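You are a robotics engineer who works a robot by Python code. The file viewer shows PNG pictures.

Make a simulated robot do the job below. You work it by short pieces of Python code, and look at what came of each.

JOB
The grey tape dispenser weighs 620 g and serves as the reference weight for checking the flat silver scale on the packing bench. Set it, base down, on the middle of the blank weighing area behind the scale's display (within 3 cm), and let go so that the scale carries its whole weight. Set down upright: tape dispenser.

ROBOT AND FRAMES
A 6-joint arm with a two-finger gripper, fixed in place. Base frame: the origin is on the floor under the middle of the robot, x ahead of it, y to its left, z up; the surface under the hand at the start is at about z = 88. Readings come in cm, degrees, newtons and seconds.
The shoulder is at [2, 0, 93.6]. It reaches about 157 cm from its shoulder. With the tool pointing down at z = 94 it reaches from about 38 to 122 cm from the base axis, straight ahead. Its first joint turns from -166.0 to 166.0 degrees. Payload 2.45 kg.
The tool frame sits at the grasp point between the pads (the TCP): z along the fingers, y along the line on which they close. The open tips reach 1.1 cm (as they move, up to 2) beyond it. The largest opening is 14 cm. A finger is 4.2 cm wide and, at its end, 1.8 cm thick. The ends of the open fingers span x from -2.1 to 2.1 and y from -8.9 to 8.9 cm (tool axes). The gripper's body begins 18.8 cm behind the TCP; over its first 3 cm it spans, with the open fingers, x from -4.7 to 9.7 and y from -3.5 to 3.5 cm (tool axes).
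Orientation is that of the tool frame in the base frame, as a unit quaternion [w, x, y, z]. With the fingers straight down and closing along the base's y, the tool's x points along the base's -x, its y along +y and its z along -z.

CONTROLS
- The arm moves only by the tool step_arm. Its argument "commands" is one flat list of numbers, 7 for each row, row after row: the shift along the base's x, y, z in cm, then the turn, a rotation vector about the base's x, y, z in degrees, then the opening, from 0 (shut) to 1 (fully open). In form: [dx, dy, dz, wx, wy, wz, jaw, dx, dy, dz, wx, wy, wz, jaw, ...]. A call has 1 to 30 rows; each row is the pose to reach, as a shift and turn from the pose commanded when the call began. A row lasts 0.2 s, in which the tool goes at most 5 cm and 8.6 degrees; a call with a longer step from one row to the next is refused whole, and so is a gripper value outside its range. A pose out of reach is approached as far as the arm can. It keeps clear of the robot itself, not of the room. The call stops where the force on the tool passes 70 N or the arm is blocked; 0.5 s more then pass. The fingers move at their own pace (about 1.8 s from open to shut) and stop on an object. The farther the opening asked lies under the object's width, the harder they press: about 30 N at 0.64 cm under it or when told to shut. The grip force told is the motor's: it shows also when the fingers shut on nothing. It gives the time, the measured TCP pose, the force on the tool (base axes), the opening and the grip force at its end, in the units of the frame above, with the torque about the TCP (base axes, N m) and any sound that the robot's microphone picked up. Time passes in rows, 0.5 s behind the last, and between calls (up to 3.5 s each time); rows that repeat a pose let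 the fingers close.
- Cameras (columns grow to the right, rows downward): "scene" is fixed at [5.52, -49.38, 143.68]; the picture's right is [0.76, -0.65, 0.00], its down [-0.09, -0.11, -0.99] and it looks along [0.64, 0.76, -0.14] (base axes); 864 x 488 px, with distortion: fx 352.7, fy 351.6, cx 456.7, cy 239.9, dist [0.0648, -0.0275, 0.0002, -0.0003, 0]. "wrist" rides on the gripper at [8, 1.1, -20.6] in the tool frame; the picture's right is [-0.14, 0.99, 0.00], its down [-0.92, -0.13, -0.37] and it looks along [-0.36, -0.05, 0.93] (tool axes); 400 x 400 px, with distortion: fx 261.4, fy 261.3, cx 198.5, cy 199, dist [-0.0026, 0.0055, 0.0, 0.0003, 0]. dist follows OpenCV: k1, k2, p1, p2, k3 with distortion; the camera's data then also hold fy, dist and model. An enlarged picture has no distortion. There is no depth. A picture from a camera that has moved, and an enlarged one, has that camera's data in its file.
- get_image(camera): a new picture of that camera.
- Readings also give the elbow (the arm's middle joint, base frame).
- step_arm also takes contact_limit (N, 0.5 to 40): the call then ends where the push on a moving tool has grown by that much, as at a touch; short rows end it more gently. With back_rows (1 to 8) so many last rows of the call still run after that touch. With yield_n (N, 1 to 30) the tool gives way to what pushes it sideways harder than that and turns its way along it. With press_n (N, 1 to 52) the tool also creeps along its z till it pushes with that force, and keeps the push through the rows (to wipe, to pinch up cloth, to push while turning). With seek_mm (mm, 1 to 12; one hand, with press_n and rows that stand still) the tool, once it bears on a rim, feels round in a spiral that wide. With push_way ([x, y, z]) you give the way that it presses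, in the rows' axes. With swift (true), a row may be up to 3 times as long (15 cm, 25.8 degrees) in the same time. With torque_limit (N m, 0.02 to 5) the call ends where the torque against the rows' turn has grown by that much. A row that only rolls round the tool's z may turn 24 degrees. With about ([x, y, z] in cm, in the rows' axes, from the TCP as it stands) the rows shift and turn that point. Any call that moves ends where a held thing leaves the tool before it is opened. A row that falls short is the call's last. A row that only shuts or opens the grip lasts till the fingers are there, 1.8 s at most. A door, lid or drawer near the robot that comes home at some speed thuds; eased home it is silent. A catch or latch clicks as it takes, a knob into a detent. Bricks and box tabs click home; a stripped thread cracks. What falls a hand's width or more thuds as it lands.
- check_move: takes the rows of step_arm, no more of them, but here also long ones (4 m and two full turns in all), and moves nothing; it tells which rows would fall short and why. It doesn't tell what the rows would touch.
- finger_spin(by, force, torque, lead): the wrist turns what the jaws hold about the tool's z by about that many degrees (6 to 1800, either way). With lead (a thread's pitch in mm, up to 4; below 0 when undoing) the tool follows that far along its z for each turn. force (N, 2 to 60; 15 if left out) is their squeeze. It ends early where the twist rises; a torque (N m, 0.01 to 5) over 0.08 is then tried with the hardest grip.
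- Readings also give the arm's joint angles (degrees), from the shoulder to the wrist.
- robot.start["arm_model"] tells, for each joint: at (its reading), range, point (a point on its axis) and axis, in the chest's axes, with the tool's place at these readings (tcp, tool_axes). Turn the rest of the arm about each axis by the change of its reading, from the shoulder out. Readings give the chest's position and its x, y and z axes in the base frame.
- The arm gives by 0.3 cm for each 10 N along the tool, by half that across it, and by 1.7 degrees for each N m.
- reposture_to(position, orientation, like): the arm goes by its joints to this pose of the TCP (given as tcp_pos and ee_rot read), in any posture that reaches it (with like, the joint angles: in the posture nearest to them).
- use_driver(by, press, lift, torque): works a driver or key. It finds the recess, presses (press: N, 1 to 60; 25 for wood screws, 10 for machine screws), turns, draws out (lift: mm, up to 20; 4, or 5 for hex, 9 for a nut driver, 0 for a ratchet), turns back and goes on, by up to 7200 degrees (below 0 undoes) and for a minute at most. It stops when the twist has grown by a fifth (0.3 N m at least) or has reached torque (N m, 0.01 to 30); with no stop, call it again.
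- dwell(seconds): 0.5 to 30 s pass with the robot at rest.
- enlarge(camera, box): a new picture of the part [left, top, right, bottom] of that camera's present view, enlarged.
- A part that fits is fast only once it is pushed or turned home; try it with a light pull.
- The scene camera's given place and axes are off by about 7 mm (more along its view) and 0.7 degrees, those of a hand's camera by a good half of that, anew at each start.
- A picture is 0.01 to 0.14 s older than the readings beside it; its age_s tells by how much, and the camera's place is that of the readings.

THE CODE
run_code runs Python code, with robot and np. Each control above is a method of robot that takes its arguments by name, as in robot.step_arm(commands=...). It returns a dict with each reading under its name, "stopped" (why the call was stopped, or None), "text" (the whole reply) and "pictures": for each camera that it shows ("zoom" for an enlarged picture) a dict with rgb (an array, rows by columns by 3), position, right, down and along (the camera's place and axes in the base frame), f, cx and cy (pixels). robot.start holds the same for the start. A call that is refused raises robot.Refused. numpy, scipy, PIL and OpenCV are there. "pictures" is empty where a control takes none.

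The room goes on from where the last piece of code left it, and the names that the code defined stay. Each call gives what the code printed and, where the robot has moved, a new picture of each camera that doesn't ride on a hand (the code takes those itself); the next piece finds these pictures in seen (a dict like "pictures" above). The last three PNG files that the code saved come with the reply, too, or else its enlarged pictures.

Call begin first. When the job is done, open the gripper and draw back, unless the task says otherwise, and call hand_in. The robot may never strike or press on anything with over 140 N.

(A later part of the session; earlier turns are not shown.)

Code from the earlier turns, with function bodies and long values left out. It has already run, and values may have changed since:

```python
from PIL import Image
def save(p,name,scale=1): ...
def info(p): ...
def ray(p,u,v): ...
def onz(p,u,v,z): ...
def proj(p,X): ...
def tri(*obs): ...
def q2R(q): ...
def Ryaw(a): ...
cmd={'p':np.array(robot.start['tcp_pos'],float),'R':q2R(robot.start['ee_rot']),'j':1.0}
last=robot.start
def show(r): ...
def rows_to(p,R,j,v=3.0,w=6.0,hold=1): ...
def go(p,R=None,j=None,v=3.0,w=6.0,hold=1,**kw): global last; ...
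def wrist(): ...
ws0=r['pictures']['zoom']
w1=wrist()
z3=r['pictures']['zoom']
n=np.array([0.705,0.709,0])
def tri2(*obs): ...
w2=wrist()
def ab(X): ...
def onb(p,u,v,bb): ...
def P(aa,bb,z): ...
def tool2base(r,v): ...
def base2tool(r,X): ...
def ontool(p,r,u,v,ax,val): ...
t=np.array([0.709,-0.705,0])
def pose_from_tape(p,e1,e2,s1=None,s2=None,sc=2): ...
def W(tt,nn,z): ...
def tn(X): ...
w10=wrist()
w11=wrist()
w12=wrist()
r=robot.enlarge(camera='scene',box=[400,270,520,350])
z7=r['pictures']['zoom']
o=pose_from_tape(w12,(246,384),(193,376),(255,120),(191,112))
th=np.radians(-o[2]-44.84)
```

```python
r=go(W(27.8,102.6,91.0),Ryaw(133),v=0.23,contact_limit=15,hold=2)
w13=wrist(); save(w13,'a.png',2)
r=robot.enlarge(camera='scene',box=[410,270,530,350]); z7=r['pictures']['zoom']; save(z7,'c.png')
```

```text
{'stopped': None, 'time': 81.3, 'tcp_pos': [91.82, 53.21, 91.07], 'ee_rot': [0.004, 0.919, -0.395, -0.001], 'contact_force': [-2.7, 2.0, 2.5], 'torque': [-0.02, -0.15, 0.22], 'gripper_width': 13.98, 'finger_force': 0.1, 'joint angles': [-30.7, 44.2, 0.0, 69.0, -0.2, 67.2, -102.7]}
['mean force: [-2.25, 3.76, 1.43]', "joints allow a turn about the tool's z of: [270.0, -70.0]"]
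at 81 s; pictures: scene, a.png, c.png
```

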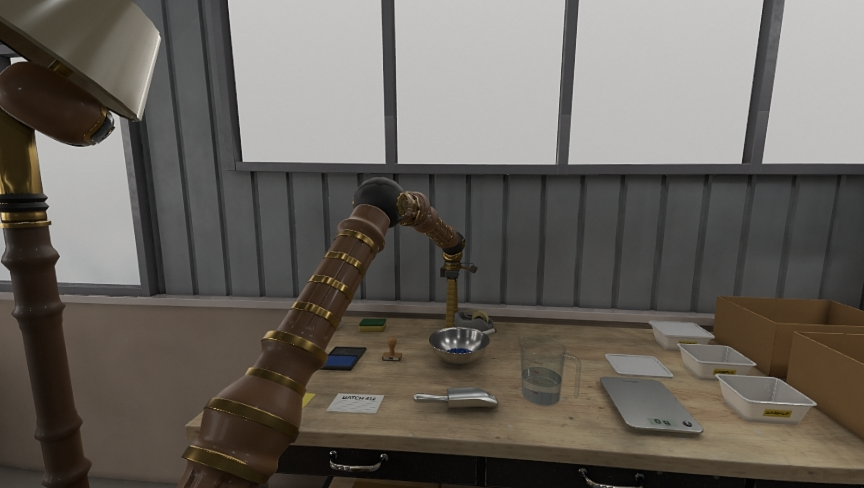

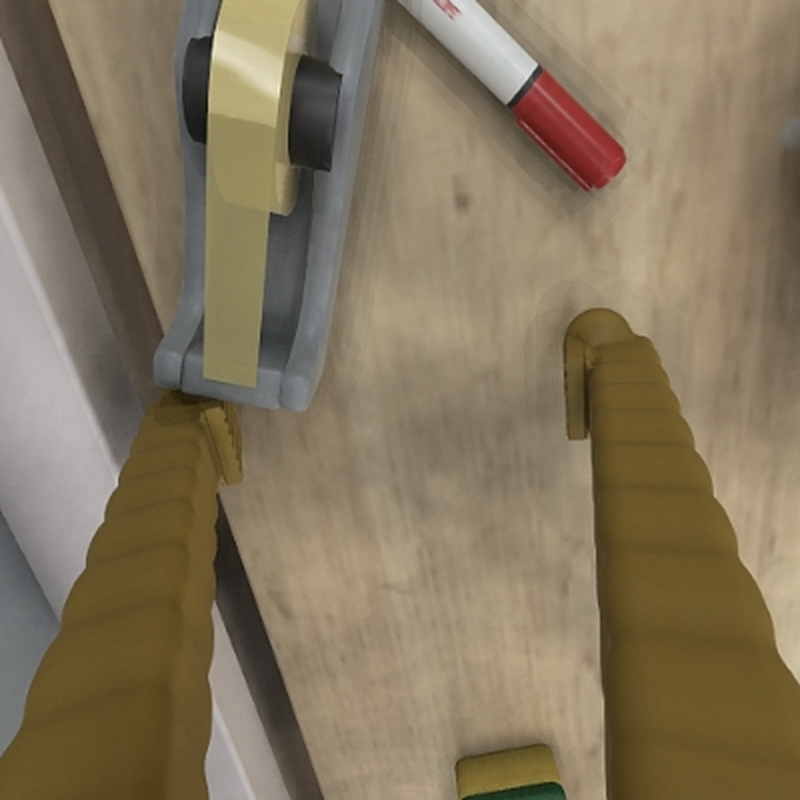

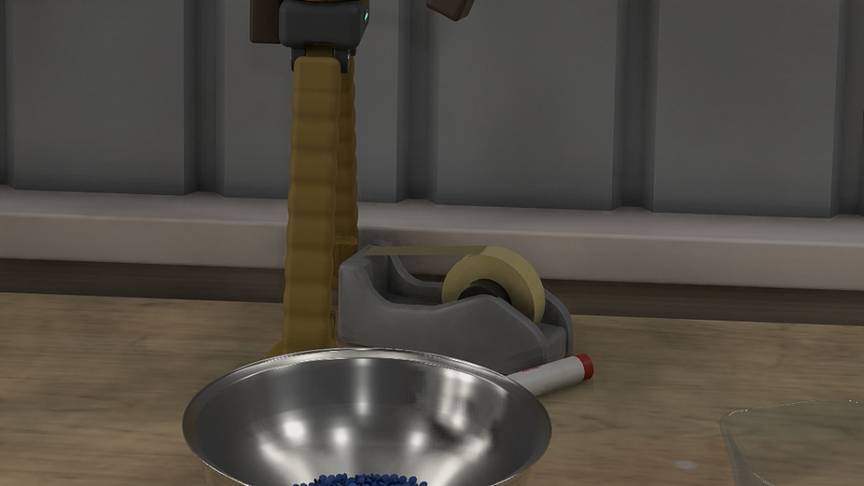

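```python
o=pose_from_tape(w13,(258,387),(204,378),(274,127),(210,119)); print(o,tn(o[0]))
print('orig far end',onz(z3,697,275,89.2),onz(z3,672,293,89.2),'orig cap',onz(w1,191/2,354/2,89.2))
print('now cap',onz(w13,610/2,174/2,89.2),onz(w13,432/2,0,89.2),'far',onz(z7,586,366,89.2),onz(z7,520,385,89.2))
go(cmd['p']-t*1.5,v=0.4)
go(cmd['p']+np.array([0,0,11]),v=1.5)
go(W(37,100,104),Ryaw(115),v=2)
w14=wrist(); save(w14,'a.png',2)
save(w2,'b.png',2)
```

```text
[array([97.79, 55.33, 93.93]), np.float64(108.17094451017658), np.float64(-66.22092178993206), np.float64(8.321101603149414)] [ 30.33 108.17  93.93]
orig far end [101.81  46.48  89.2 ] [97.58 45.09 89.2 ] orig cap [90.2  39.72 89.2 ]
now cap [90.14 41.17 89.2 ] [99.32 40.75 89.2 ] far [102.07  41.27  89.2 ] [96.71 41.85 89.2 ]
{'stopped': None, 'time': 82.6, 'tcp_pos': [90.93, 54.28, 91.08], 'ee_rot': [0.004, 0.917, -0.398, -0.002], 'contact_force': [-0.1, 0.3, -0.3], 'torque': [0.0, 0.01, -0.01], 'gripper_width': 13.98, 'finger_force': 0.0, 'joint angles': [-31.4, 44.1, 0.0, 69.5, 0.0, 67.0, -101.7]}
["joints allow a turn about the tool's z of: [270.0, -70.0]"]
{'stopped': None, 'time': 84.6, 'tcp_pos': [90.93, 54.38, 102.14], 'ee_rot': [0.004, 0.917, -0.398, -0.002], 'contact_force': [-0.5, -0.4, 0.2], 'torque': [-0.04, 0.0, -0.02], 'gripper_width': 13.98, 'finger_force': 0.0, 'joint angles': [-31.4, 41.5, 0.0, 62.6, 0.0, 76.4, -101.6]}
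["joints allow a turn about the tool's z of: [270.0, -70.0]"]
{'stopped': None, 'time': 86.2, 'tcp_pos': [96.86, 45.06, 104.01], 'ee_rot': [-0.001, 0.843, -0.538, -0.006], 'contact_force': [-0.4, -0.4, 0.1], 'torque': [0.02, 0.01, -0.01], 'gripper_width': 13.98, 'finger_force': 0.1, 'joint angles': [-25.2, 41.9, 0.0, 59.8, 0.6, 78.6, -89.7]}
["joints allow a turn about the tool's z of: [260.0, -80.0]"]
at 86 s; pictures: scene, a.png, b.png
```

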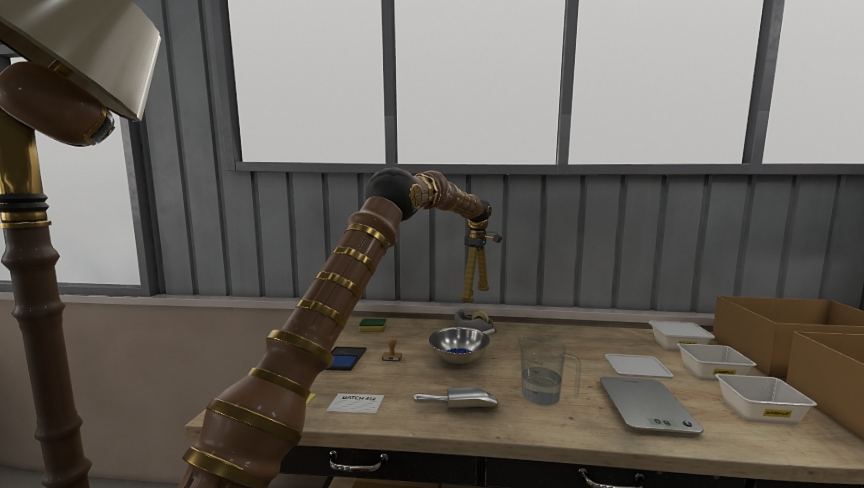

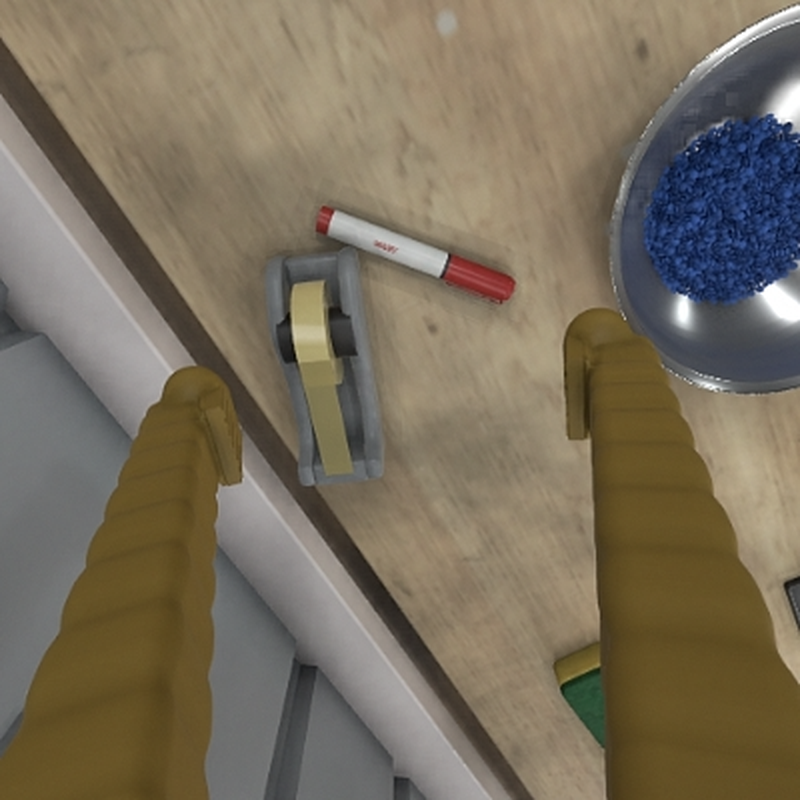

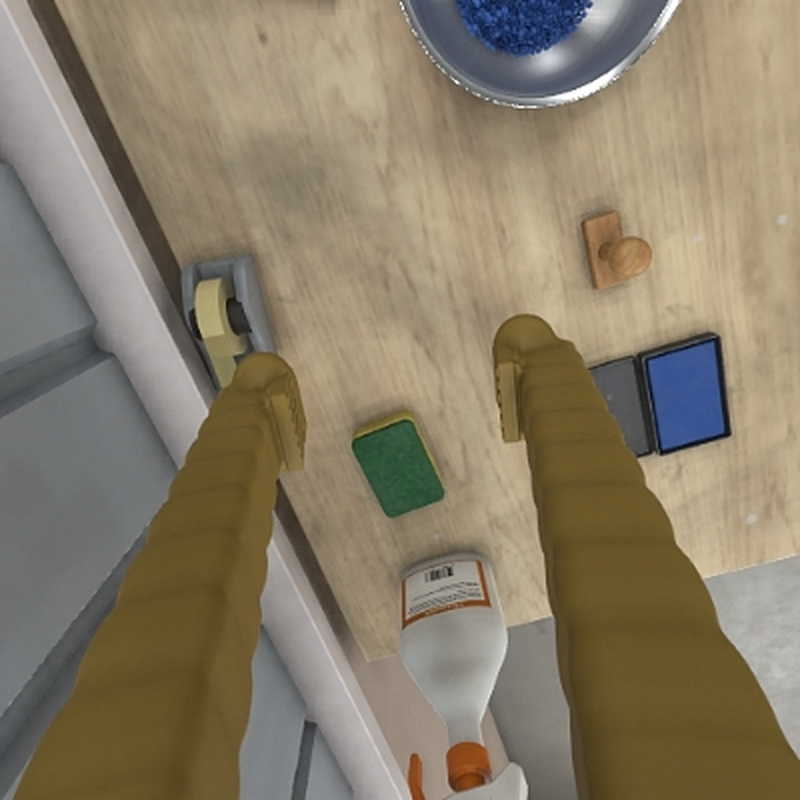

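```python
mk_cap=onz(w14,514/2,290/2,89.2); mk_far=onz(w14,318/2,219/2,89.2); print('marker now',mk_cap,mk_far,np.linalg.norm(mk_far-mk_cap))
o=pose_from_tape(w14,(353,473),(325,475),(333,359),(301,362)); print(o,tn(o[0]))
E=np.array([97.8,55.3,0]); hd=-66.3
a2=np.array([np.cos(np.radians(hd)),np.sin(np.radians(hd)),0]); b2=np.array([-a2[1],a2[0],0])
G=E+a2*6.9
print(G,tn(G),'back finger corner n',(G-a2*1.7+b2*7.0)@n)
go(G+np.array([0,0,104]),Ryaw(hd+180),j=0.54,v=1.5,hold=4)
go(G+np.array([0,0,99]),v=1.0,contact_limit=3)
w15=wrist(); save(w15,'a.png',2)
r=robot.enlarge(camera='wrist',box=[110,90,290,270]); wz15=r['pictures']['zoom']; save(wz15,'b.png',2)
```

```text
marker now [89.7  41.04 89.2 ] [103.45  40.46  89.2 ] 13.756647977735073
[array([97.69, 55.45, 93.93]), np.float64(108.18405021945718), np.float64(-67.9193919081938), np.float64(8.577782644150036)] [ 30.17 108.18  93.93]
[100.57  48.98   0.  ] [ 36.77 105.63   0.  ] back finger corner n 112.76803741377071
{'stopped': None, 'time': 87.9, 'tcp_pos': [100.45, 49.06, 103.95], 'ee_rot': [0.003, 0.837, -0.548, -0.006], 'contact_force': [-0.3, -0.4, 0.1], 'torque': [0.01, 0.03, 0.0], 'gripper_width': 7.59, 'finger_force': 0.1, 'joint angles': [-26.4, 47.9, 0.0, 48.1, 0.3, 84.6, -87.2]}
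['mean force: [-0.31, 0.14, 0.18]', "joints allow a turn about the tool's z of: [260.0, -80.0]"]
{'stopped': None, 'time': 90.3, 'tcp_pos': [100.54, 49.08, 99.04], 'ee_rot': [0.003, 0.837, -0.548, -0.006], 'contact_force': [-0.1, 0.2, 0.7], 'torque': [0.01, 0.01, 0.0], 'gripper_width': 7.59, 'finger_force': 0.0, 'joint angles': [-26.4, 48.3, 0.0, 52.5, 0.3, 79.8, -87.3]}
["joints allow a turn about the tool's z of: [260.0, -80.0]"]
at 90 s; pictures: scene, a.png, b.png
```

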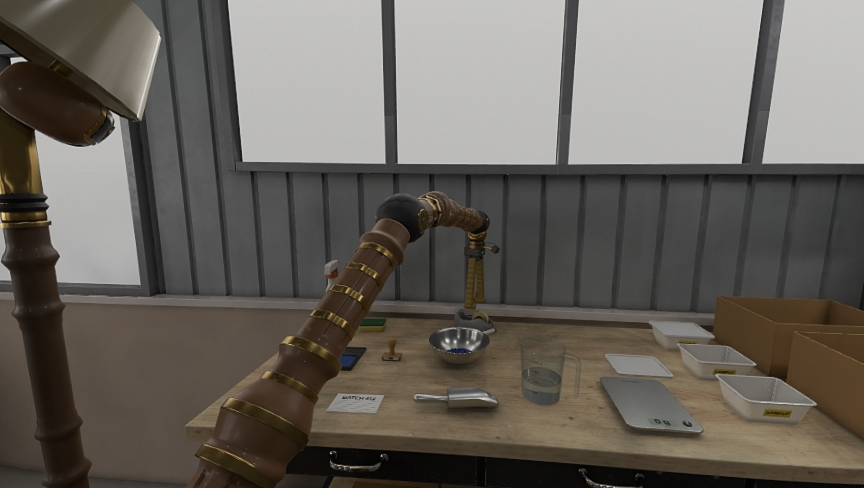

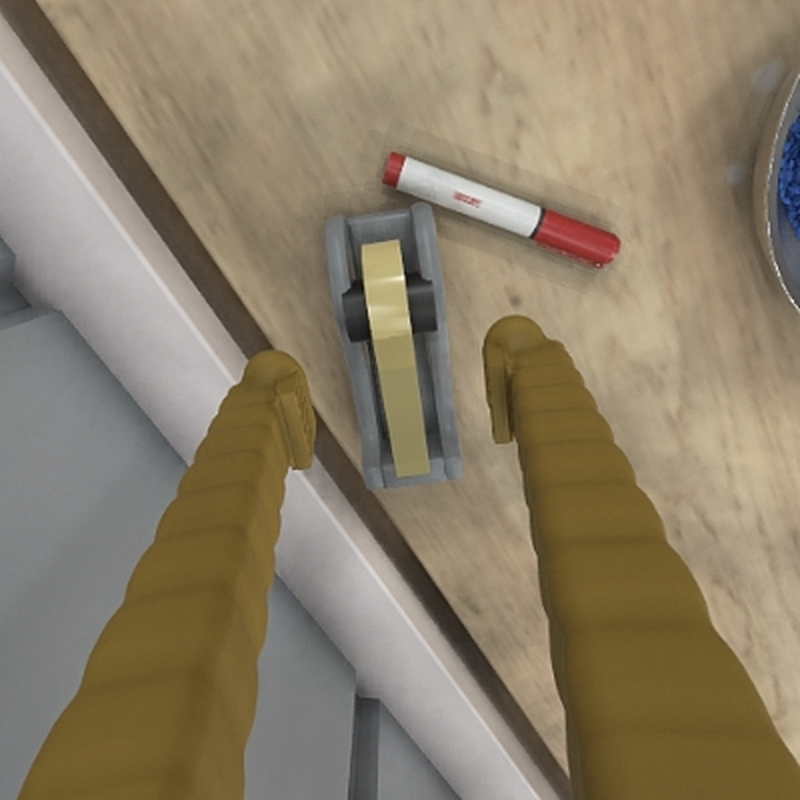

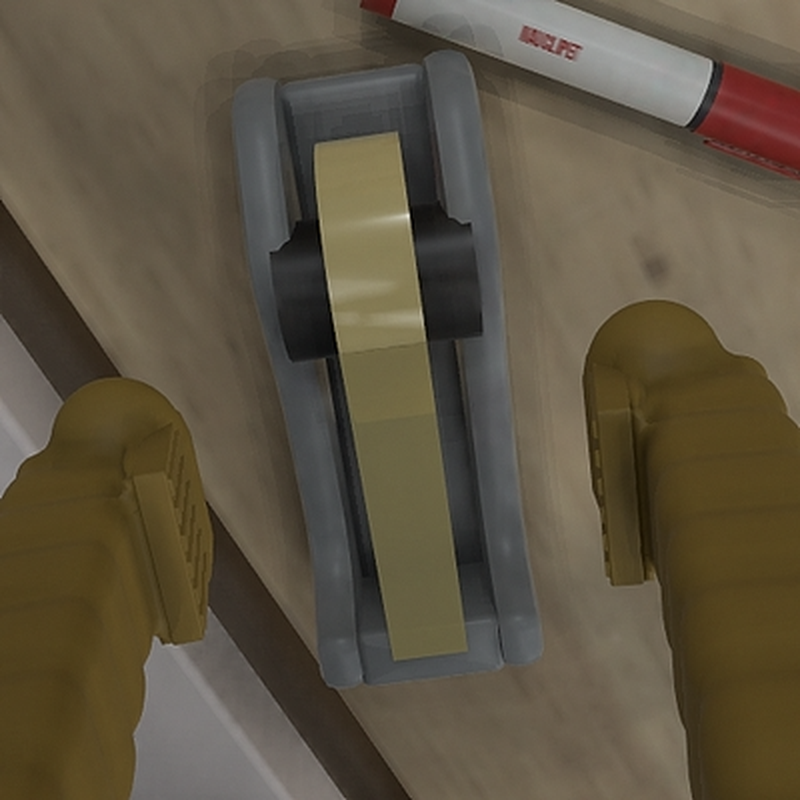

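```python
o=pose_from_tape(wz15,(467,653),(394,660),(429,341),(339,352)); print(o)
pts={}
for nm,(u,v,z) in {'cut back':(321,675,93.5),'cut front':(542,650,93.5),'roll back':(233,92,90.5),'roll front':(473,62,90.5),'hub back':(250,280,93.5),'hub front':(504,255,93.5)}.items():
    pts[nm]=onz(wz15,u/2,v/2,z); print(nm,base2tool(last,pts[nm]),pts[nm])
cu=(pts['cut back']+pts['cut front'])/2; ro=(pts['roll back']+pts['roll front'])/2
d=ro-cu; hd=np.degrees(np.arctan2(d[1],d[0])); print(hd,np.linalg.norm(d[:2]))
G=(cu+ro)/2; G[2]=0; print(G)
a2=np.array([np.cos(np.radians(hd)),np.sin(np.radians(hd)),0]); b2=np.array([-a2[1],a2[0],0])
G=G+a2*0.2
go(G+np.array([0,0,97]),Ryaw(hd+180),v=0.7,contact_limit=3)
r=go(G+np.array([0,0,90.8]),v=0.25,contact_limit=3,hold=3)
w16=wrist(); save(w16,'a.png',2)
r=robot.enlarge(camera='scene',box=[420,270,540,350]); z7=r['pictures']['zoom']; save(z7,'c.png')
```

```text
[array([97.76, 55.46, 93.93]), np.float64(108.23634554427872), np.float64(-66.5334464092944), np.float64(8.641197824069183)]
cut back [-7.31 -2.97  5.56] [100.26  56.98  93.5 ]
cut front [-7.39  2.8   5.62] [94.94 54.74 93.5 ]
roll back [ 7.07 -2.95  8.46] [105.96  43.79  90.5 ]
roll front [6.96 2.8  8.53] [100.64  41.6   90.5 ]
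hub back [ 3.13 -2.91  5.49] [104.39  47.38  93.5 ]
hub front [2.9  2.86 5.55] [99.   45.29 93.5 ]
-66.59194924784167 14.344423755455068
[100.45  49.28   0.  ]
{'stopped': None, 'time': 91.7, 'tcp_pos': [100.45, 49.08, 97.12], 'ee_rot': [0.003, 0.837, -0.548, -0.006], 'contact_force': [0.7, -0.2, -0.4], 'torque': [-0.01, 0.01, -0.02], 'gripper_width': 7.59, 'finger_force': 0.0, 'joint angles': [-26.4, 48.5, 0.0, 54.1, 0.3, 78.0, -87.2]}
["joints allow a turn about the tool's z of: [260.0, -80.0]"]
{'stopped': None, 'time': 97.4, 'tcp_pos': [100.65, 49.29, 90.83], 'ee_rot': [0.003, 0.837, -0.548, -0.006], 'contact_force': [-0.5, 0.1, -1.0], 'torque': [0.05, -0.02, 0.0], 'gripper_width': 7.59, 'finger_force': 0.1, 'joint angles': [-26.4, 49.9, 0.0, 57.9, 0.3, 72.8, -87.3]}
['mean force: [-0.01, 0.0, 0.24]', "joints allow a turn about the tool's z of: [260.0, -80.0]"]
at 97 s; pictures: scene, a.png, c.png
```

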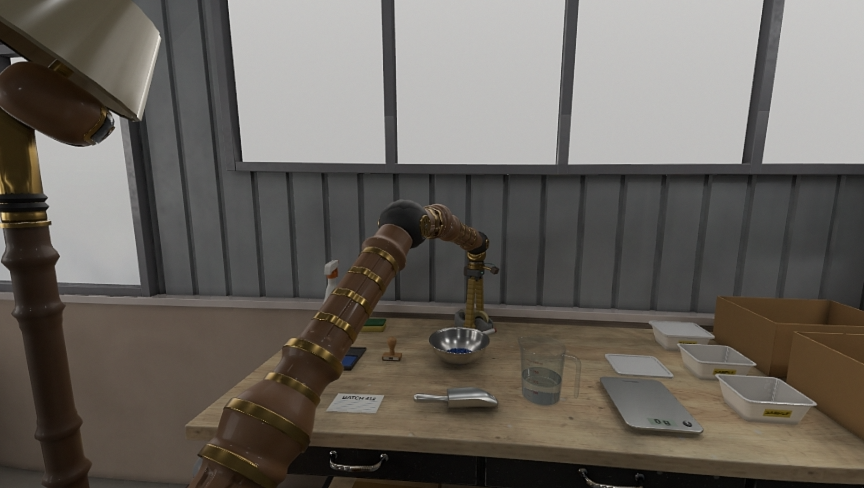

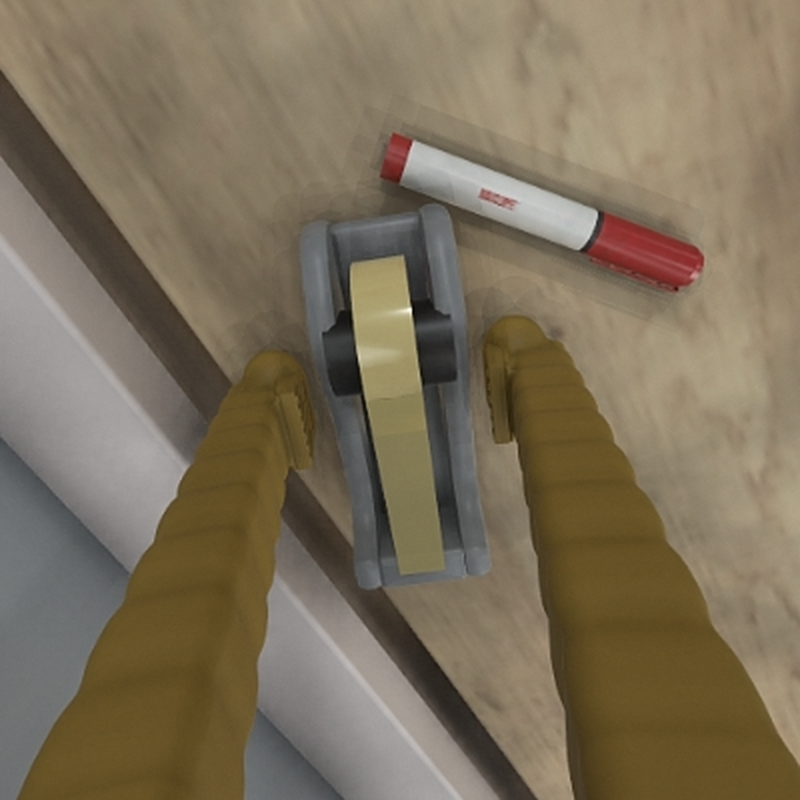

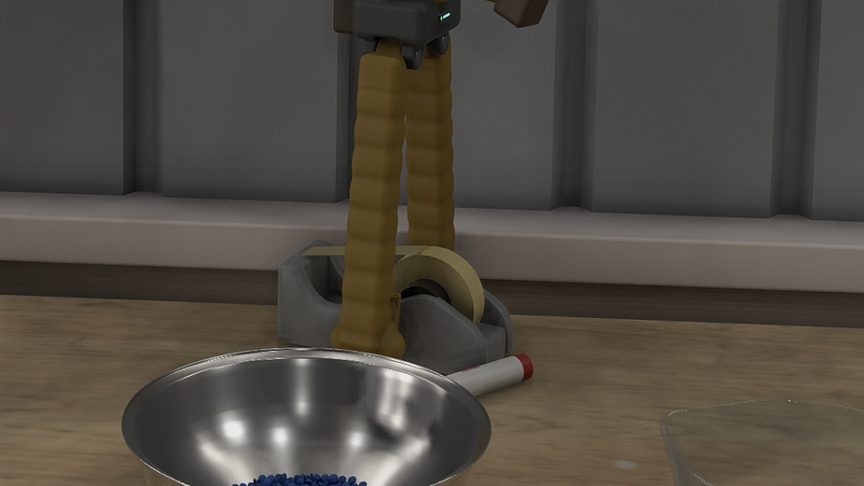

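```python
r=go(cmd['p'],j=0.0,hold=4)
grasp_z=r['tcp_pos'][2]
r=go(cmd['p']+np.array([0,0,2.5]),v=0.3,hold=3)
r=robot.dwell(seconds=1.5); show(r); last=r
w17=wrist(); save(w17,'a.png',2)
r=robot.enlarge(camera='scene',box=[420,270,540,350]); z7=r['pictures']['zoom']; save(z7,'c.png')
```

```text
{'stopped': None, 'time': 100.1, 'tcp_pos': [100.64, 49.3, 90.84], 'ee_rot': [0.003, 0.837, -0.548, -0.006], 'contact_force': [-0.6, -0.4, 0.9], 'torque': [0.05, 0.01, 0.04], 'gripper_width': 6.05, 'finger_force': 28.7, 'joint angles': [-26.4, 49.8, 0.0, 57.9, 0.4, 72.8, -87.3]}
['mean force: [-0.87, 0.06, 0.15]', "joints allow a turn about the tool's z of: [260.0, -80.0]"]
{'stopped': None, 'time': 102.6, 'tcp_pos': [100.61, 49.28, 93.45], 'ee_rot': [0.003, 0.837, -0.548, -0.005], 'contact_force': [0.5, -0.4, -5.7], 'torque': [-0.06, -0.01, -0.01], 'gripper_width': 6.05, 'finger_force': 28.4, 'joint angles': [-26.5, 49.2, 0.0, 56.5, 0.3, 74.9, -87.2]}
['mean force: [-0.23, 0.09, -6.0]', "joints allow a turn about the tool's z of: [260.0, -80.0]"]
{'stopped': None, 'time': 104.1, 'tcp_pos': [100.6, 49.28, 93.45], 'ee_rot': [0.003, 0.837, -0.548, -0.005], 'contact_force': [0.1, -0.8, -6.6], 'torque': [0.01, -0.01, -0.03], 'gripper_width': 6.05, 'finger_force': 28.3, 'joint angles': [-26.5, 49.2, 0.0, 56.5, 0.3, 74.9, -87.2]}
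['mean force: [-0.14, -0.01, -6.14]']
at 104 s; pictures: scene, a.png, c.png
```

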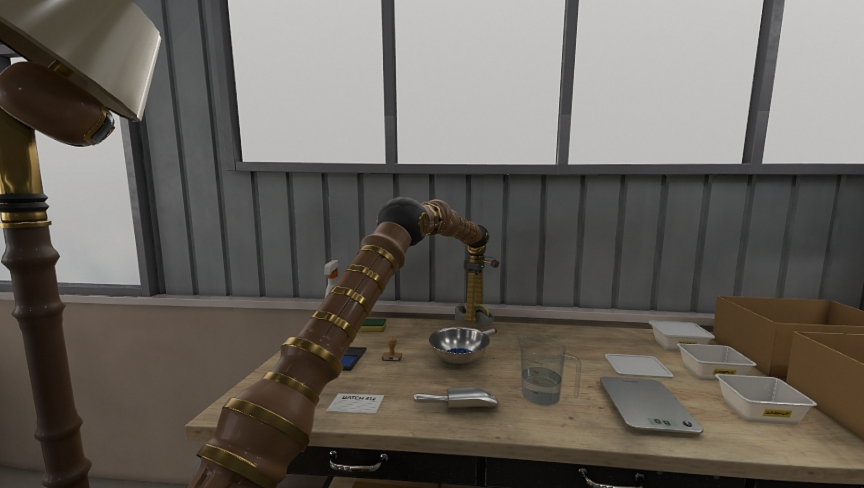

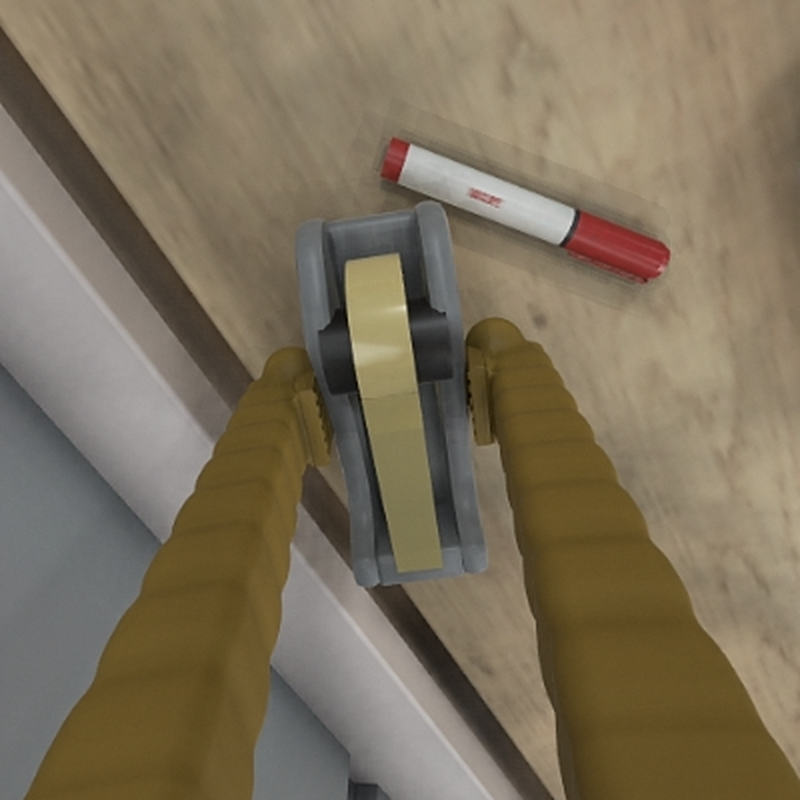

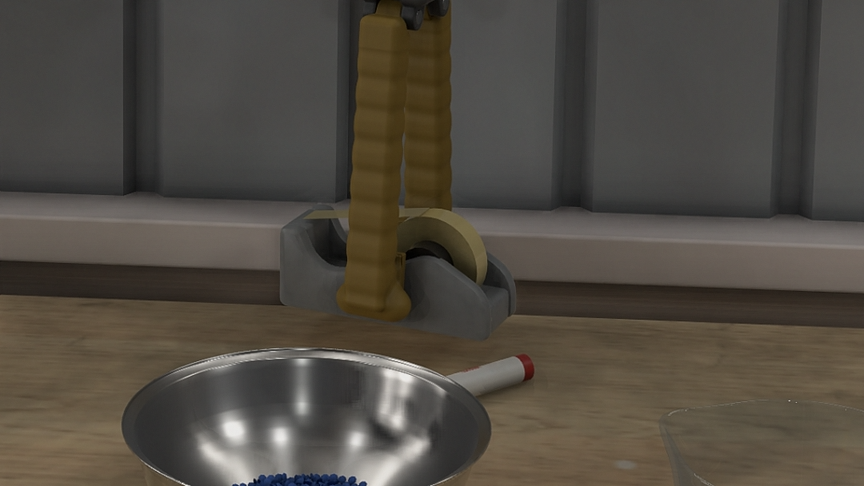

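```python
zs=90.1
edges={'front':[(131,76),(35,203)],'left':[(168,68),(354,200)],'back':[(356,232),(250,332)],'right':[(38,227),(218,334)],'dispback':[(142,136),(100,193)],'dispfront':[(117,120),(73,178)]}
EP={k:[onz(ws0,*uv,zs) for uv in v] for k,v in edges.items()}
d=(EP['left'][1]-EP['left'][0])+(EP['right'][1]-EP['right'][0]); su=d/np.linalg.norm(d); sv=np.array([-su[1],su[0],0]); print('scale axis',np.degrees(np.arctan2(su[1],su[0])))
for k,v in EP.items(): print(k,[(round(p@su,2),round(p@sv,2)) for p in v])
uc=(np.mean([p@su for p in EP['dispback']])+np.mean([p@su for p in EP['back']]))/2
vc=(np.mean([p@sv for p in EP['left']])+np.mean([p@sv for p in EP['right']]))/2
T=su*uc+sv*vc; print('target',T)
go(cmd['p']+np.array([-1,-1,8]),v=1.2)
go([97,42,113],v=1.6)
go([100,12,113],Ryaw(122),v=1.8)
go([T[0],T[1],108],Ryaw(134),v=1.6,hold=2)
w18=wrist(); save(w18,'a.png',2)
```

```text
scale axis 45.44391356775568
front [(np.float64(46.81), np.float64(-75.82)), (np.float64(46.96), np.float64(-89.02))]
left [(np.float64(48.59), np.float64(-73.73)), (np.float64(66.97), np.float64(-73.79))]
back [(np.float64(69.16), np.float64(-75.88)), (np.float64(68.88), np.float64(-88.88))]
right [(np.float64(48.35), np.float64(-90.77)), (np.float64(66.79), np.float64(-90.71))]
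dispback [(np.float64(50.29), np.float64(-79.25)), (np.float64(50.56), np.float64(-85.21))]
dispfront [(np.float64(48.01), np.float64(-79.29)), (np.float64(48.12), np.float64(-85.36))]
target [100.51 -15.15   0.  ]
{'stopped': None, 'time': 106.0, 'tcp_pos': [99.75, 48.36, 101.53], 'ee_rot': [0.003, 0.837, -0.548, -0.005], 'contact_force': [0.1, 0.5, -6.0], 'torque': [-0.01, 0.0, -0.01], 'gripper_width': 6.05, 'finger_force': 28.5, 'joint angles': [-26.2, 46.6, 0.0, 53.2, 0.3, 80.8, -87.4]}
["joints allow a turn about the tool's z of: [260.0, -80.0]"]
{'stopped': None, 'time': 108.3, 'tcp_pos': [96.83, 42.09, 113.17], 'ee_rot': [0.003, 0.837, -0.548, -0.005], 'contact_force': [-0.6, -0.2, -6.2], 'torque': [-0.02, -0.05, -0.01], 'gripper_width': 6.05, 'finger_force': 28.3, 'joint angles': [-23.9, 40.2, 0.0, 53.4, 0.2, 86.9, -89.7]}
["joints allow a turn about the tool's z of: [260.0, -80.0]"]
{'stopped': None, 'time': 112.2, 'tcp_pos': [100.0, 12.02, 113.03], 'ee_rot': [0.002, 0.875, -0.484, -0.003], 'contact_force': [-0.8, -0.5, -6.1], 'torque': [-0.07, -0.02, -0.01], 'gripper_width': 6.05, 'finger_force': 28.5, 'joint angles': [-6.9, 34.7, 0.0, 63.8, 0.0, 82.0, -115.1]}
["joints allow a turn about the tool's z of: [280.0, -50.0]"]
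{'stopped': None, 'time': 116.3, 'tcp_pos': [100.52, -15.13, 108.16], 'ee_rot': [0.001, 0.92, -0.392, -0.004], 'contact_force': [-0.2, -0.1, -6.3], 'torque': [-0.06, 0.0, -0.03], 'gripper_width': 6.05, 'finger_force': 28.5, 'joint angles': [8.7, 36.2, 0.0, 66.2, 0.0, 78.1, -142.6]}
['mean force: [-0.01, -0.68, -6.4]', "joints allow a turn about the tool's z of: [310.0, -30.0]"]
at 116 s; pictures: scene, a.png
```

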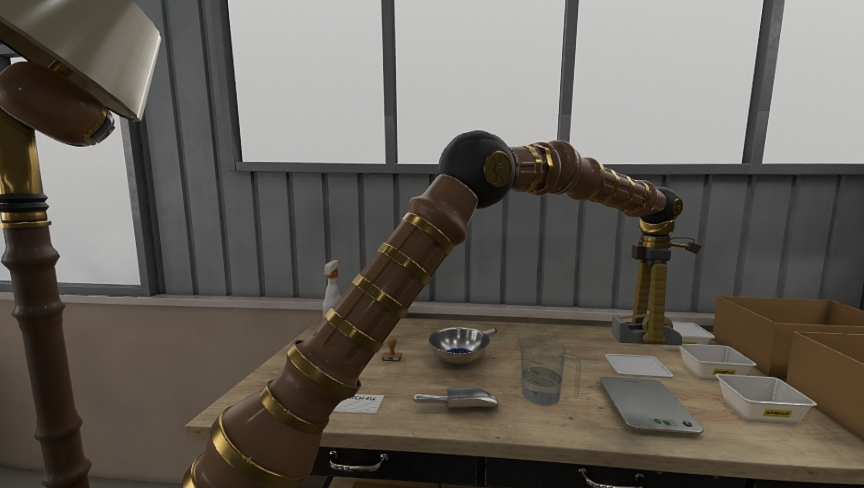

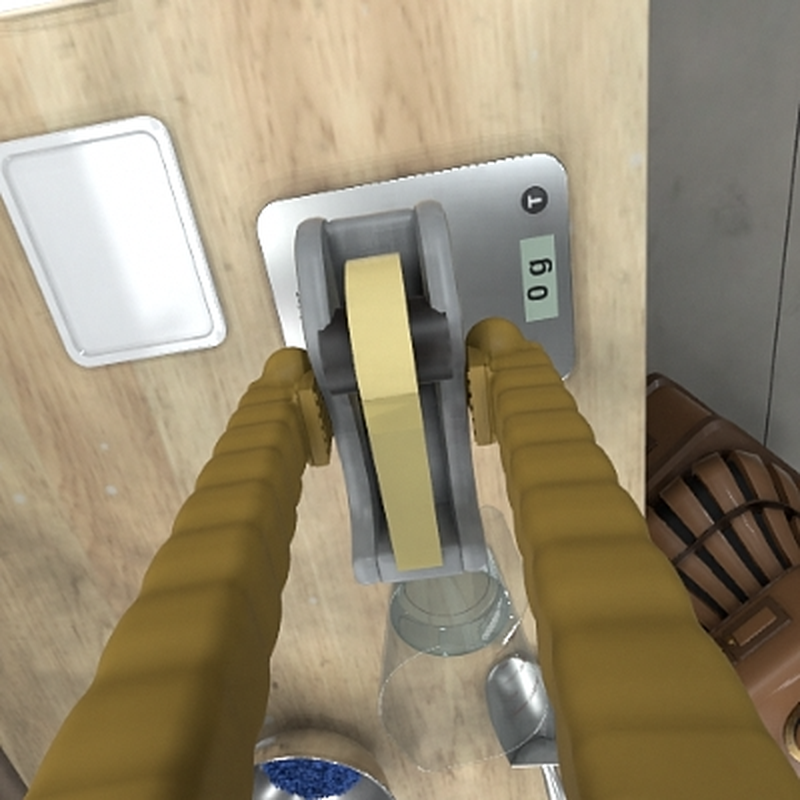

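```python
Xt,e=tri((ws0,68,210),(w18,534/2,200/2)); print('T button',Xt,e)
X,e=tri((ws0,100,193),(w18,519/2,238/2)); print('disp back right',X,e,X@su,X@sv)
X,e=tri((ws0,142,136),(w18,526/2,322/2)); print('disp back left',X,e,X@su,X@sv)
for k,uvs in {'front':[(568,180),(574,350)],'right':[(280,199),(535,153)],'back':[(257,225),(284,345)]}.items():
    print(k,[(round(float(onz(w18,u/2,v/2,zs)@su),2),round(float(onz(w18,u/2,v/2,zs)@sv),2)) for u,v in uvs])
go([T[0],T[1],96],Ryaw(135.4),v=1.2,hold=2)
w19=wrist(); save(w19,'a.png',2)
r=robot.enlarge(camera='scene',box=[570,340,730,450]); z8=r['pictures']['zoom']; save(z8,'c.png')
```

```text
T button [ 97.25 -26.66  90.29] [0.17, 0.17]
disp back right [ 96.34 -24.08  89.81] [0.27, 0.27] 50.42894717360057 -85.54287221698323
disp back left [ 91.86 -19.91  89.82] [0.11, 0.11] 50.2667918724847 -79.42295211153319
front [(46.67, -88.98), (46.75, -76.75)]
right [(66.33, -91.05), (48.78, -91.03)]
back [(68.34, -89.66), (68.61, -80.87)]
{'stopped': None, 'time': 118.8, 'tcp_pos': [100.59, -15.02, 96.13], 'ee_rot': [0.002, 0.925, -0.38, -0.004], 'contact_force': [0.1, 0.1, -5.7], 'torque': [-0.03, -0.03, -0.01], 'gripper_width': 6.05, 'finger_force': 28.5, 'joint angles': [8.6, 38.6, 0.0, 74.4, -0.1, 67.4, -143.9]}
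['mean force: [-0.1, -0.31, -6.32]', "joints allow a turn about the tool's z of: [310.0, -20.0]"]
at 119 s; pictures: scene, a.png, c.png
```

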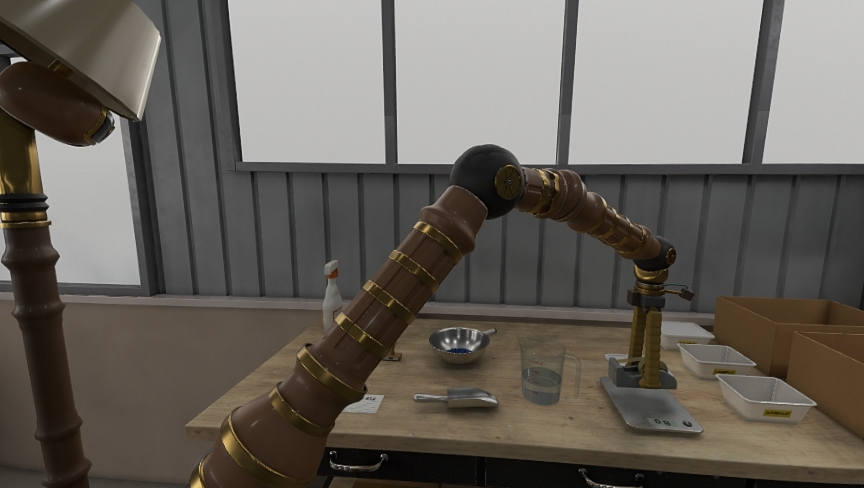

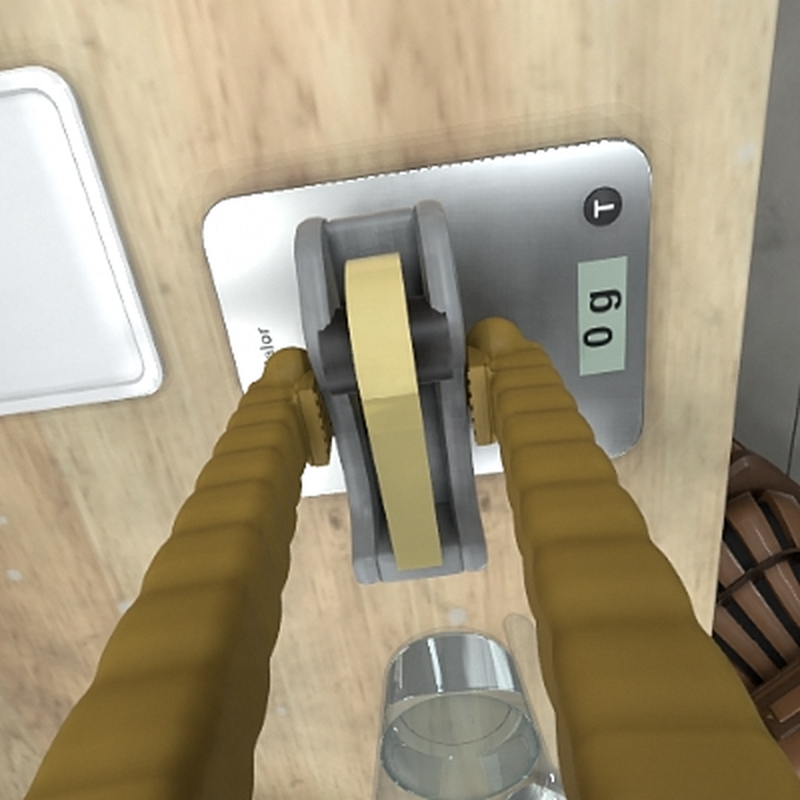

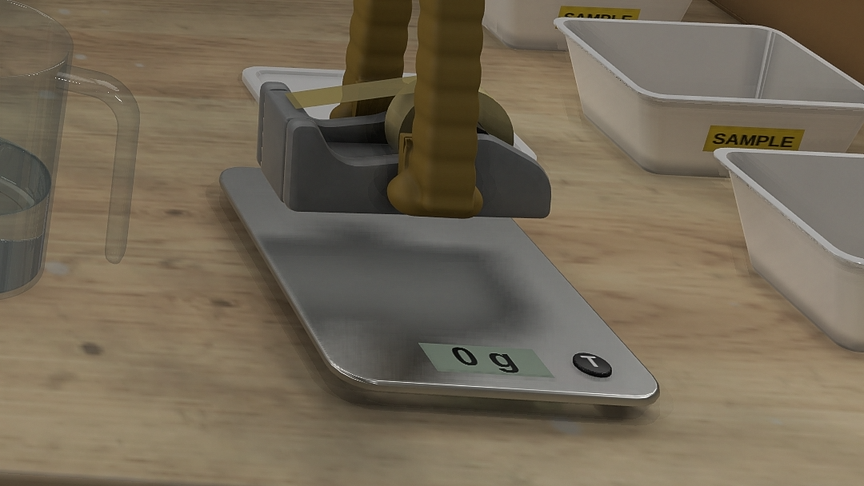

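```python
zs=89.85
for k,uvs in {'front':[(652,190),(643,425)],'right':[(230,198),(610,140)],'back':[(203,240),(238,385)],'left':[(305,496),(615,459)],'dispback':[(578,262),(580,377)]}.items():
    print(k,[(round(float(onz(w19,u/2,v/2,zs)@su),2),round(float(onz(w19,u/2,v/2,zs)@sv),2)) for u,v in uvs])
cu=(ontool(w19,last,355/2,577/2,2,-2.7)+ontool(w19,last,487/2,562/2,2,-2.7))/2
ro=(ontool(w19,last,297/2,226/2,2,0.3)+ontool(w19,last,446/2,206/2,2,0.3))/2
print(cu,ro)
off=(cu+ro)/2; off[2]=0
T=su*59.25+sv*(-82.4)
Tt=T-cmd['R'].apply(off); Tt[2]=0; print(T,Tt)
go(Tt+[0,0,94],v=0.5,hold=2)
r=go(Tt+[0,0,91.6],v=0.1,contact_limit=4,hold=1)
r=robot.dwell(seconds=1); show(r); last=r
r=robot.enlarge(camera='scene',box=[570,340,730,450]); z8=r['pictures']['zoom']; save(z8,'c.png')
```

```text
front [(46.6, -88.33), (46.61, -75.8)]
right [(66.67, -90.84), (48.62, -90.79)]
back [(68.49, -89.14), (68.71, -81.46)]
left [(66.55, -73.98), (48.16, -73.82)]
dispback [(50.16, -85.44), (50.13, -79.24)]
[-7.1   0.03 -2.7 ] [7.1  0.02 0.3 ]
[100.29 -15.59   0.  ] [100.3  -15.58   0.  ]
{'stopped': None, 'time': 120.3, 'tcp_pos': [100.48, -15.53, 94.22], 'ee_rot': [0.002, 0.925, -0.38, -0.004], 'contact_force': [-0.4, 0.8, -6.3], 'torque': [-0.03, -0.03, -0.01], 'gripper_width': 6.05, 'finger_force': 28.3, 'joint angles': [8.9, 39.1, 0.0, 75.7, -0.1, 65.7, -144.2]}
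['mean force: [0.29, 0.04, -6.48]', "joints allow a turn about the tool's z of: [310.0, -20.0]"]
{'stopped': "stopped in row 18: the force on the tool changed by as much as was asked; the commanded pose now lies on the row's line, as far along as the tool got", 'time': 124.3, 'tcp_pos': [100.28, -15.42, 92.72], 'ee_rot': [0.002, 0.925, -0.381, -0.008], 'contact_force': [-0.3, 0.1, -6.2], 'torque': [-0.02, -0.01, 0.04], 'gripper_width': 6.05, 'finger_force': 28.5, 'joint angles': [9.0, 39.6, 0.0, 76.3, 0.0, 65.0, -144.3]}
["joints allow a turn about the tool's z of: [310.0, -20.0]", "stopped in row 18: the force on the tool changed by as much as was asked; the commanded pose now lies on the row's line, as far along as the tool got"]
{'stopped': None, 'time': 125.3, 'tcp_pos': [100.29, -15.41, 92.72], 'ee_rot': [0.003, 0.925, -0.379, -0.005], 'contact_force': [0.0, 0.3, -5.1], 'torque': [0.03, 0.06, 0.03], 'gripper_width': 6.05, 'finger_force': 28.5, 'joint angles': [8.9, 39.5, 0.0, 76.5, -0.3, 64.5, -144.1]}
['mean force: [-0.01, -0.15, -5.49]']
at 125 s; pictures: scene, c.png
```

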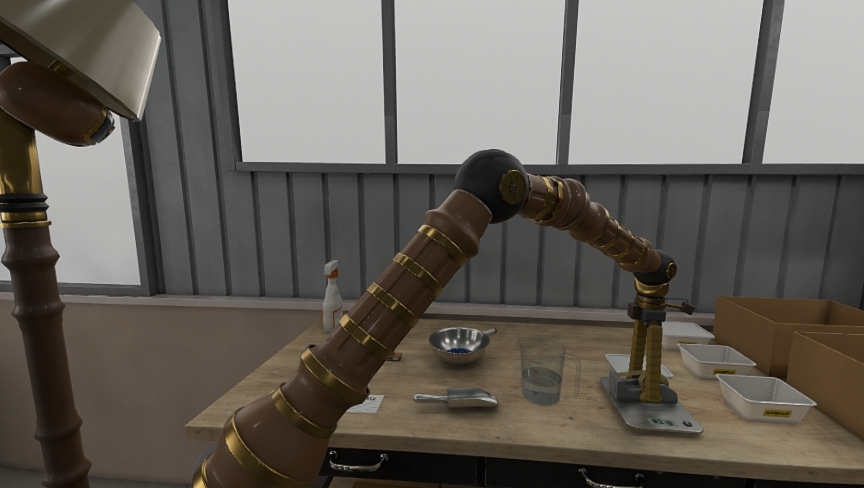

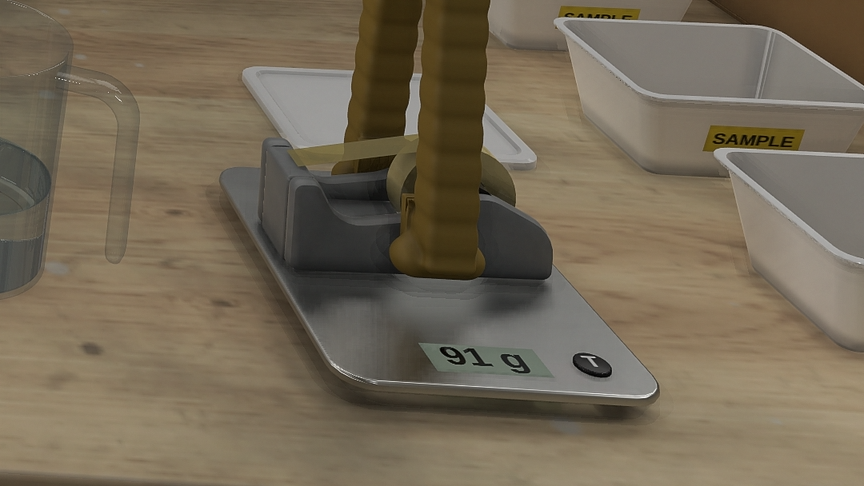

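```python
r=go(cmd['p']+[0,0,-0.18],v=0.06,hold=4)
r=go(cmd['p'],j=0.65,hold=4)
r=go(cmd['p']+[0,0,14],v=1.0,hold=2)
w20=wrist(); save(w20,'a.png',2)
r=robot.enlarge(camera='scene',box=[570,340,730,450]); z8=r['pictures']['zoom']; save(z8,'c.png')
```

```text
{'stopped': None, 'time': 127.0, 'tcp_pos': [100.3, -15.42, 92.68], 'ee_rot': [0.003, 0.925, -0.379, -0.006], 'contact_force': [1.1, -0.5, -4.1], 'torque': [0.13, 0.15, 0.02], 'gripper_width': 6.05, 'finger_force': 28.7, 'joint angles': [8.9, 39.6, 0.0, 76.4, -0.1, 64.8, -144.2]}
['mean force: [-0.31, -0.25, -3.41]', "joints allow a turn about the tool's z of: [310.0, -20.0]"]
{'stopped': None, 'time': 128.8, 'tcp_pos': [100.32, -15.52, 92.59], 'ee_rot': [0.004, 0.925, -0.38, -0.002], 'contact_force': [0.2, 0.1, -0.6], 'torque': [0.02, -0.05, -0.02], 'gripper_width': 9.11, 'finger_force': 0.0, 'joint angles': [8.8, 39.4, 0.0, 76.8, -0.4, 64.1, -144.0]}
['mean force: [0.31, -0.32, -0.09]', "joints allow a turn about the tool's z of: [310.0, -20.0]"]
{'stopped': None, 'time': 132.1, 'tcp_pos': [100.2, -15.54, 106.65], 'ee_rot': [0.004, 0.925, -0.38, -0.002], 'contact_force': [-0.4, 0.3, -0.4], 'torque': [-0.03, 0.02, -0.03], 'gripper_width': 9.11, 'finger_force': 0.0, 'joint angles': [8.9, 36.1, 0.0, 68.0, -0.4, 76.3, -144.1]}
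['mean force: [0.09, 0.64, 0.25]', "joints allow a turn about the tool's z of: [310.0, -20.0]"]
at 132 s; pictures: scene, a.png, c.png
```

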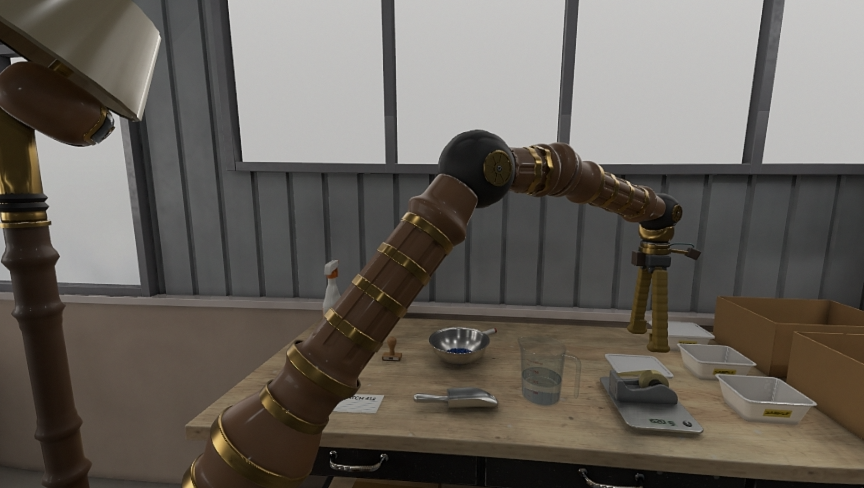

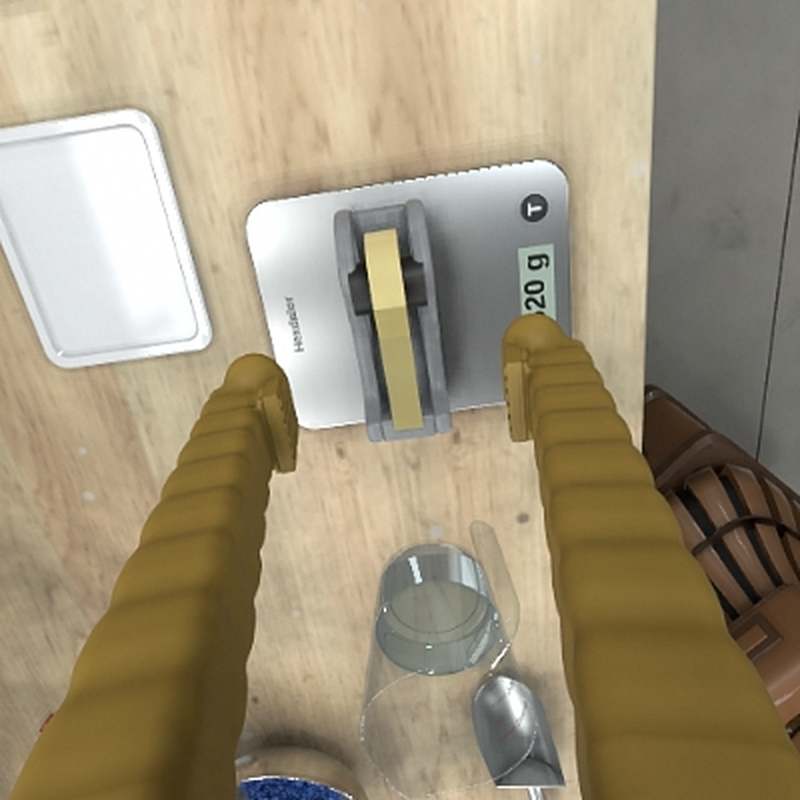

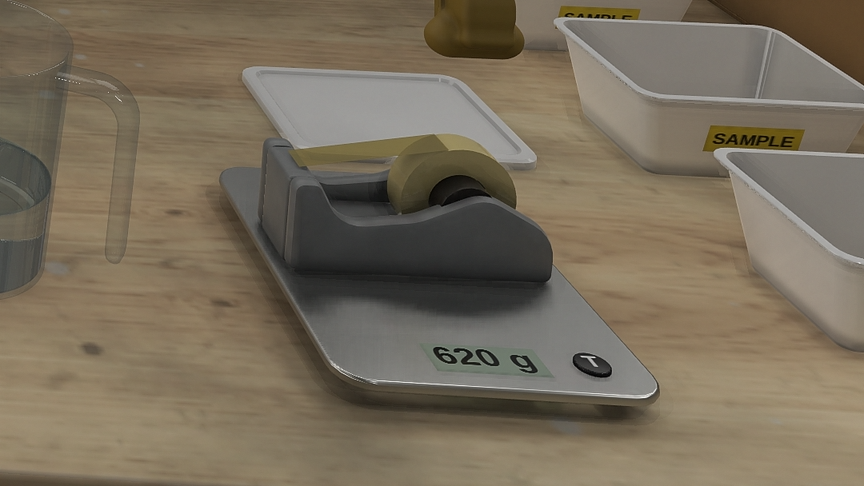

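```python
cu=(onz(w20,367/2,437/2,95.3)+onz(w20,451/2,428/2,95.3))/2; ro=(onz(w20,335/2,215/2,92.3)+onz(w20,422/2,204/2,92.3))/2
c=(cu+ro)/2; print('dispenser centre u,v',c@su,c@sv)
go([100,-15,114],v=2)
go([98,15,114],Ryaw(110),j=0.35,v=2.5)
go([96.6,40.7,103],Ryaw(-2.4+180-90),v=2.5,hold=2)
w21=wrist(); save(w21,'a.png',2)
r=robot.enlarge(camera='scene',box=[340,270,520,370]); z9=r['pictures']['zoom']
im=np.vstack([z3['rgb'][240:340,620:760],z9['rgb'][240:340,620:760]]); Image.fromarray(im.astype(np.uint8)).resize((700,1000),Image.LANCZOS).save('b.png')
Image.fromarray(w1['rgb'][160:200,75:115].astype(np.uint8)).resize((600,600),Image.LANCZOS).save('c.png')
```

```text
dispenser centre u,v 59.34687030528171 -82.27249830881755
{'stopped': None, 'time': 133.6, 'tcp_pos': [99.96, -14.97, 114.34], 'ee_rot': [0.004, 0.925, -0.38, -0.002], 'contact_force': [0.9, 0.6, 0.3], 'torque': [0.02, 0.01, 0.0], 'gripper_width': 9.11, 'finger_force': 0.0, 'joint angles': [8.6, 35.0, 0.0, 62.1, -0.4, 83.3, -143.9]}
["joints allow a turn about the tool's z of: [310.0, -20.0]"]
{'stopped': None, 'time': 136.6, 'tcp_pos': [97.92, 14.79, 113.91], 'ee_rot': [0.002, 0.821, -0.571, 0.006], 'contact_force': [-0.5, -1.4, -0.7], 'torque': [0.01, 0.01, 0.01], 'gripper_width': 4.85, 'finger_force': 0.0, 'joint angles': [-8.9, 32.7, 0.0, 66.3, -0.6, 80.7, -101.4]}
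["joints allow a turn about the tool's z of: [270.0, -70.0]"]
{'stopped': None, 'time': 139.6, 'tcp_pos': [96.85, 40.5, 102.89], 'ee_rot': [-0.002, -0.694, 0.72, -0.004], 'contact_force': [-0.7, -0.1, 0.2], 'torque': [0.02, 0.01, -0.01], 'gripper_width': 4.85, 'finger_force': 0.0, 'joint angles': [-23.3, 39.9, 0.0, 64.8, -0.5, 75.3, -64.5]}
['mean force: [0.14, 0.53, 0.0]', "joints allow a turn about the tool's z of: [230.0, -100.0]"]
at 140 s; pictures: scene, a.png, b.png, c.png
```

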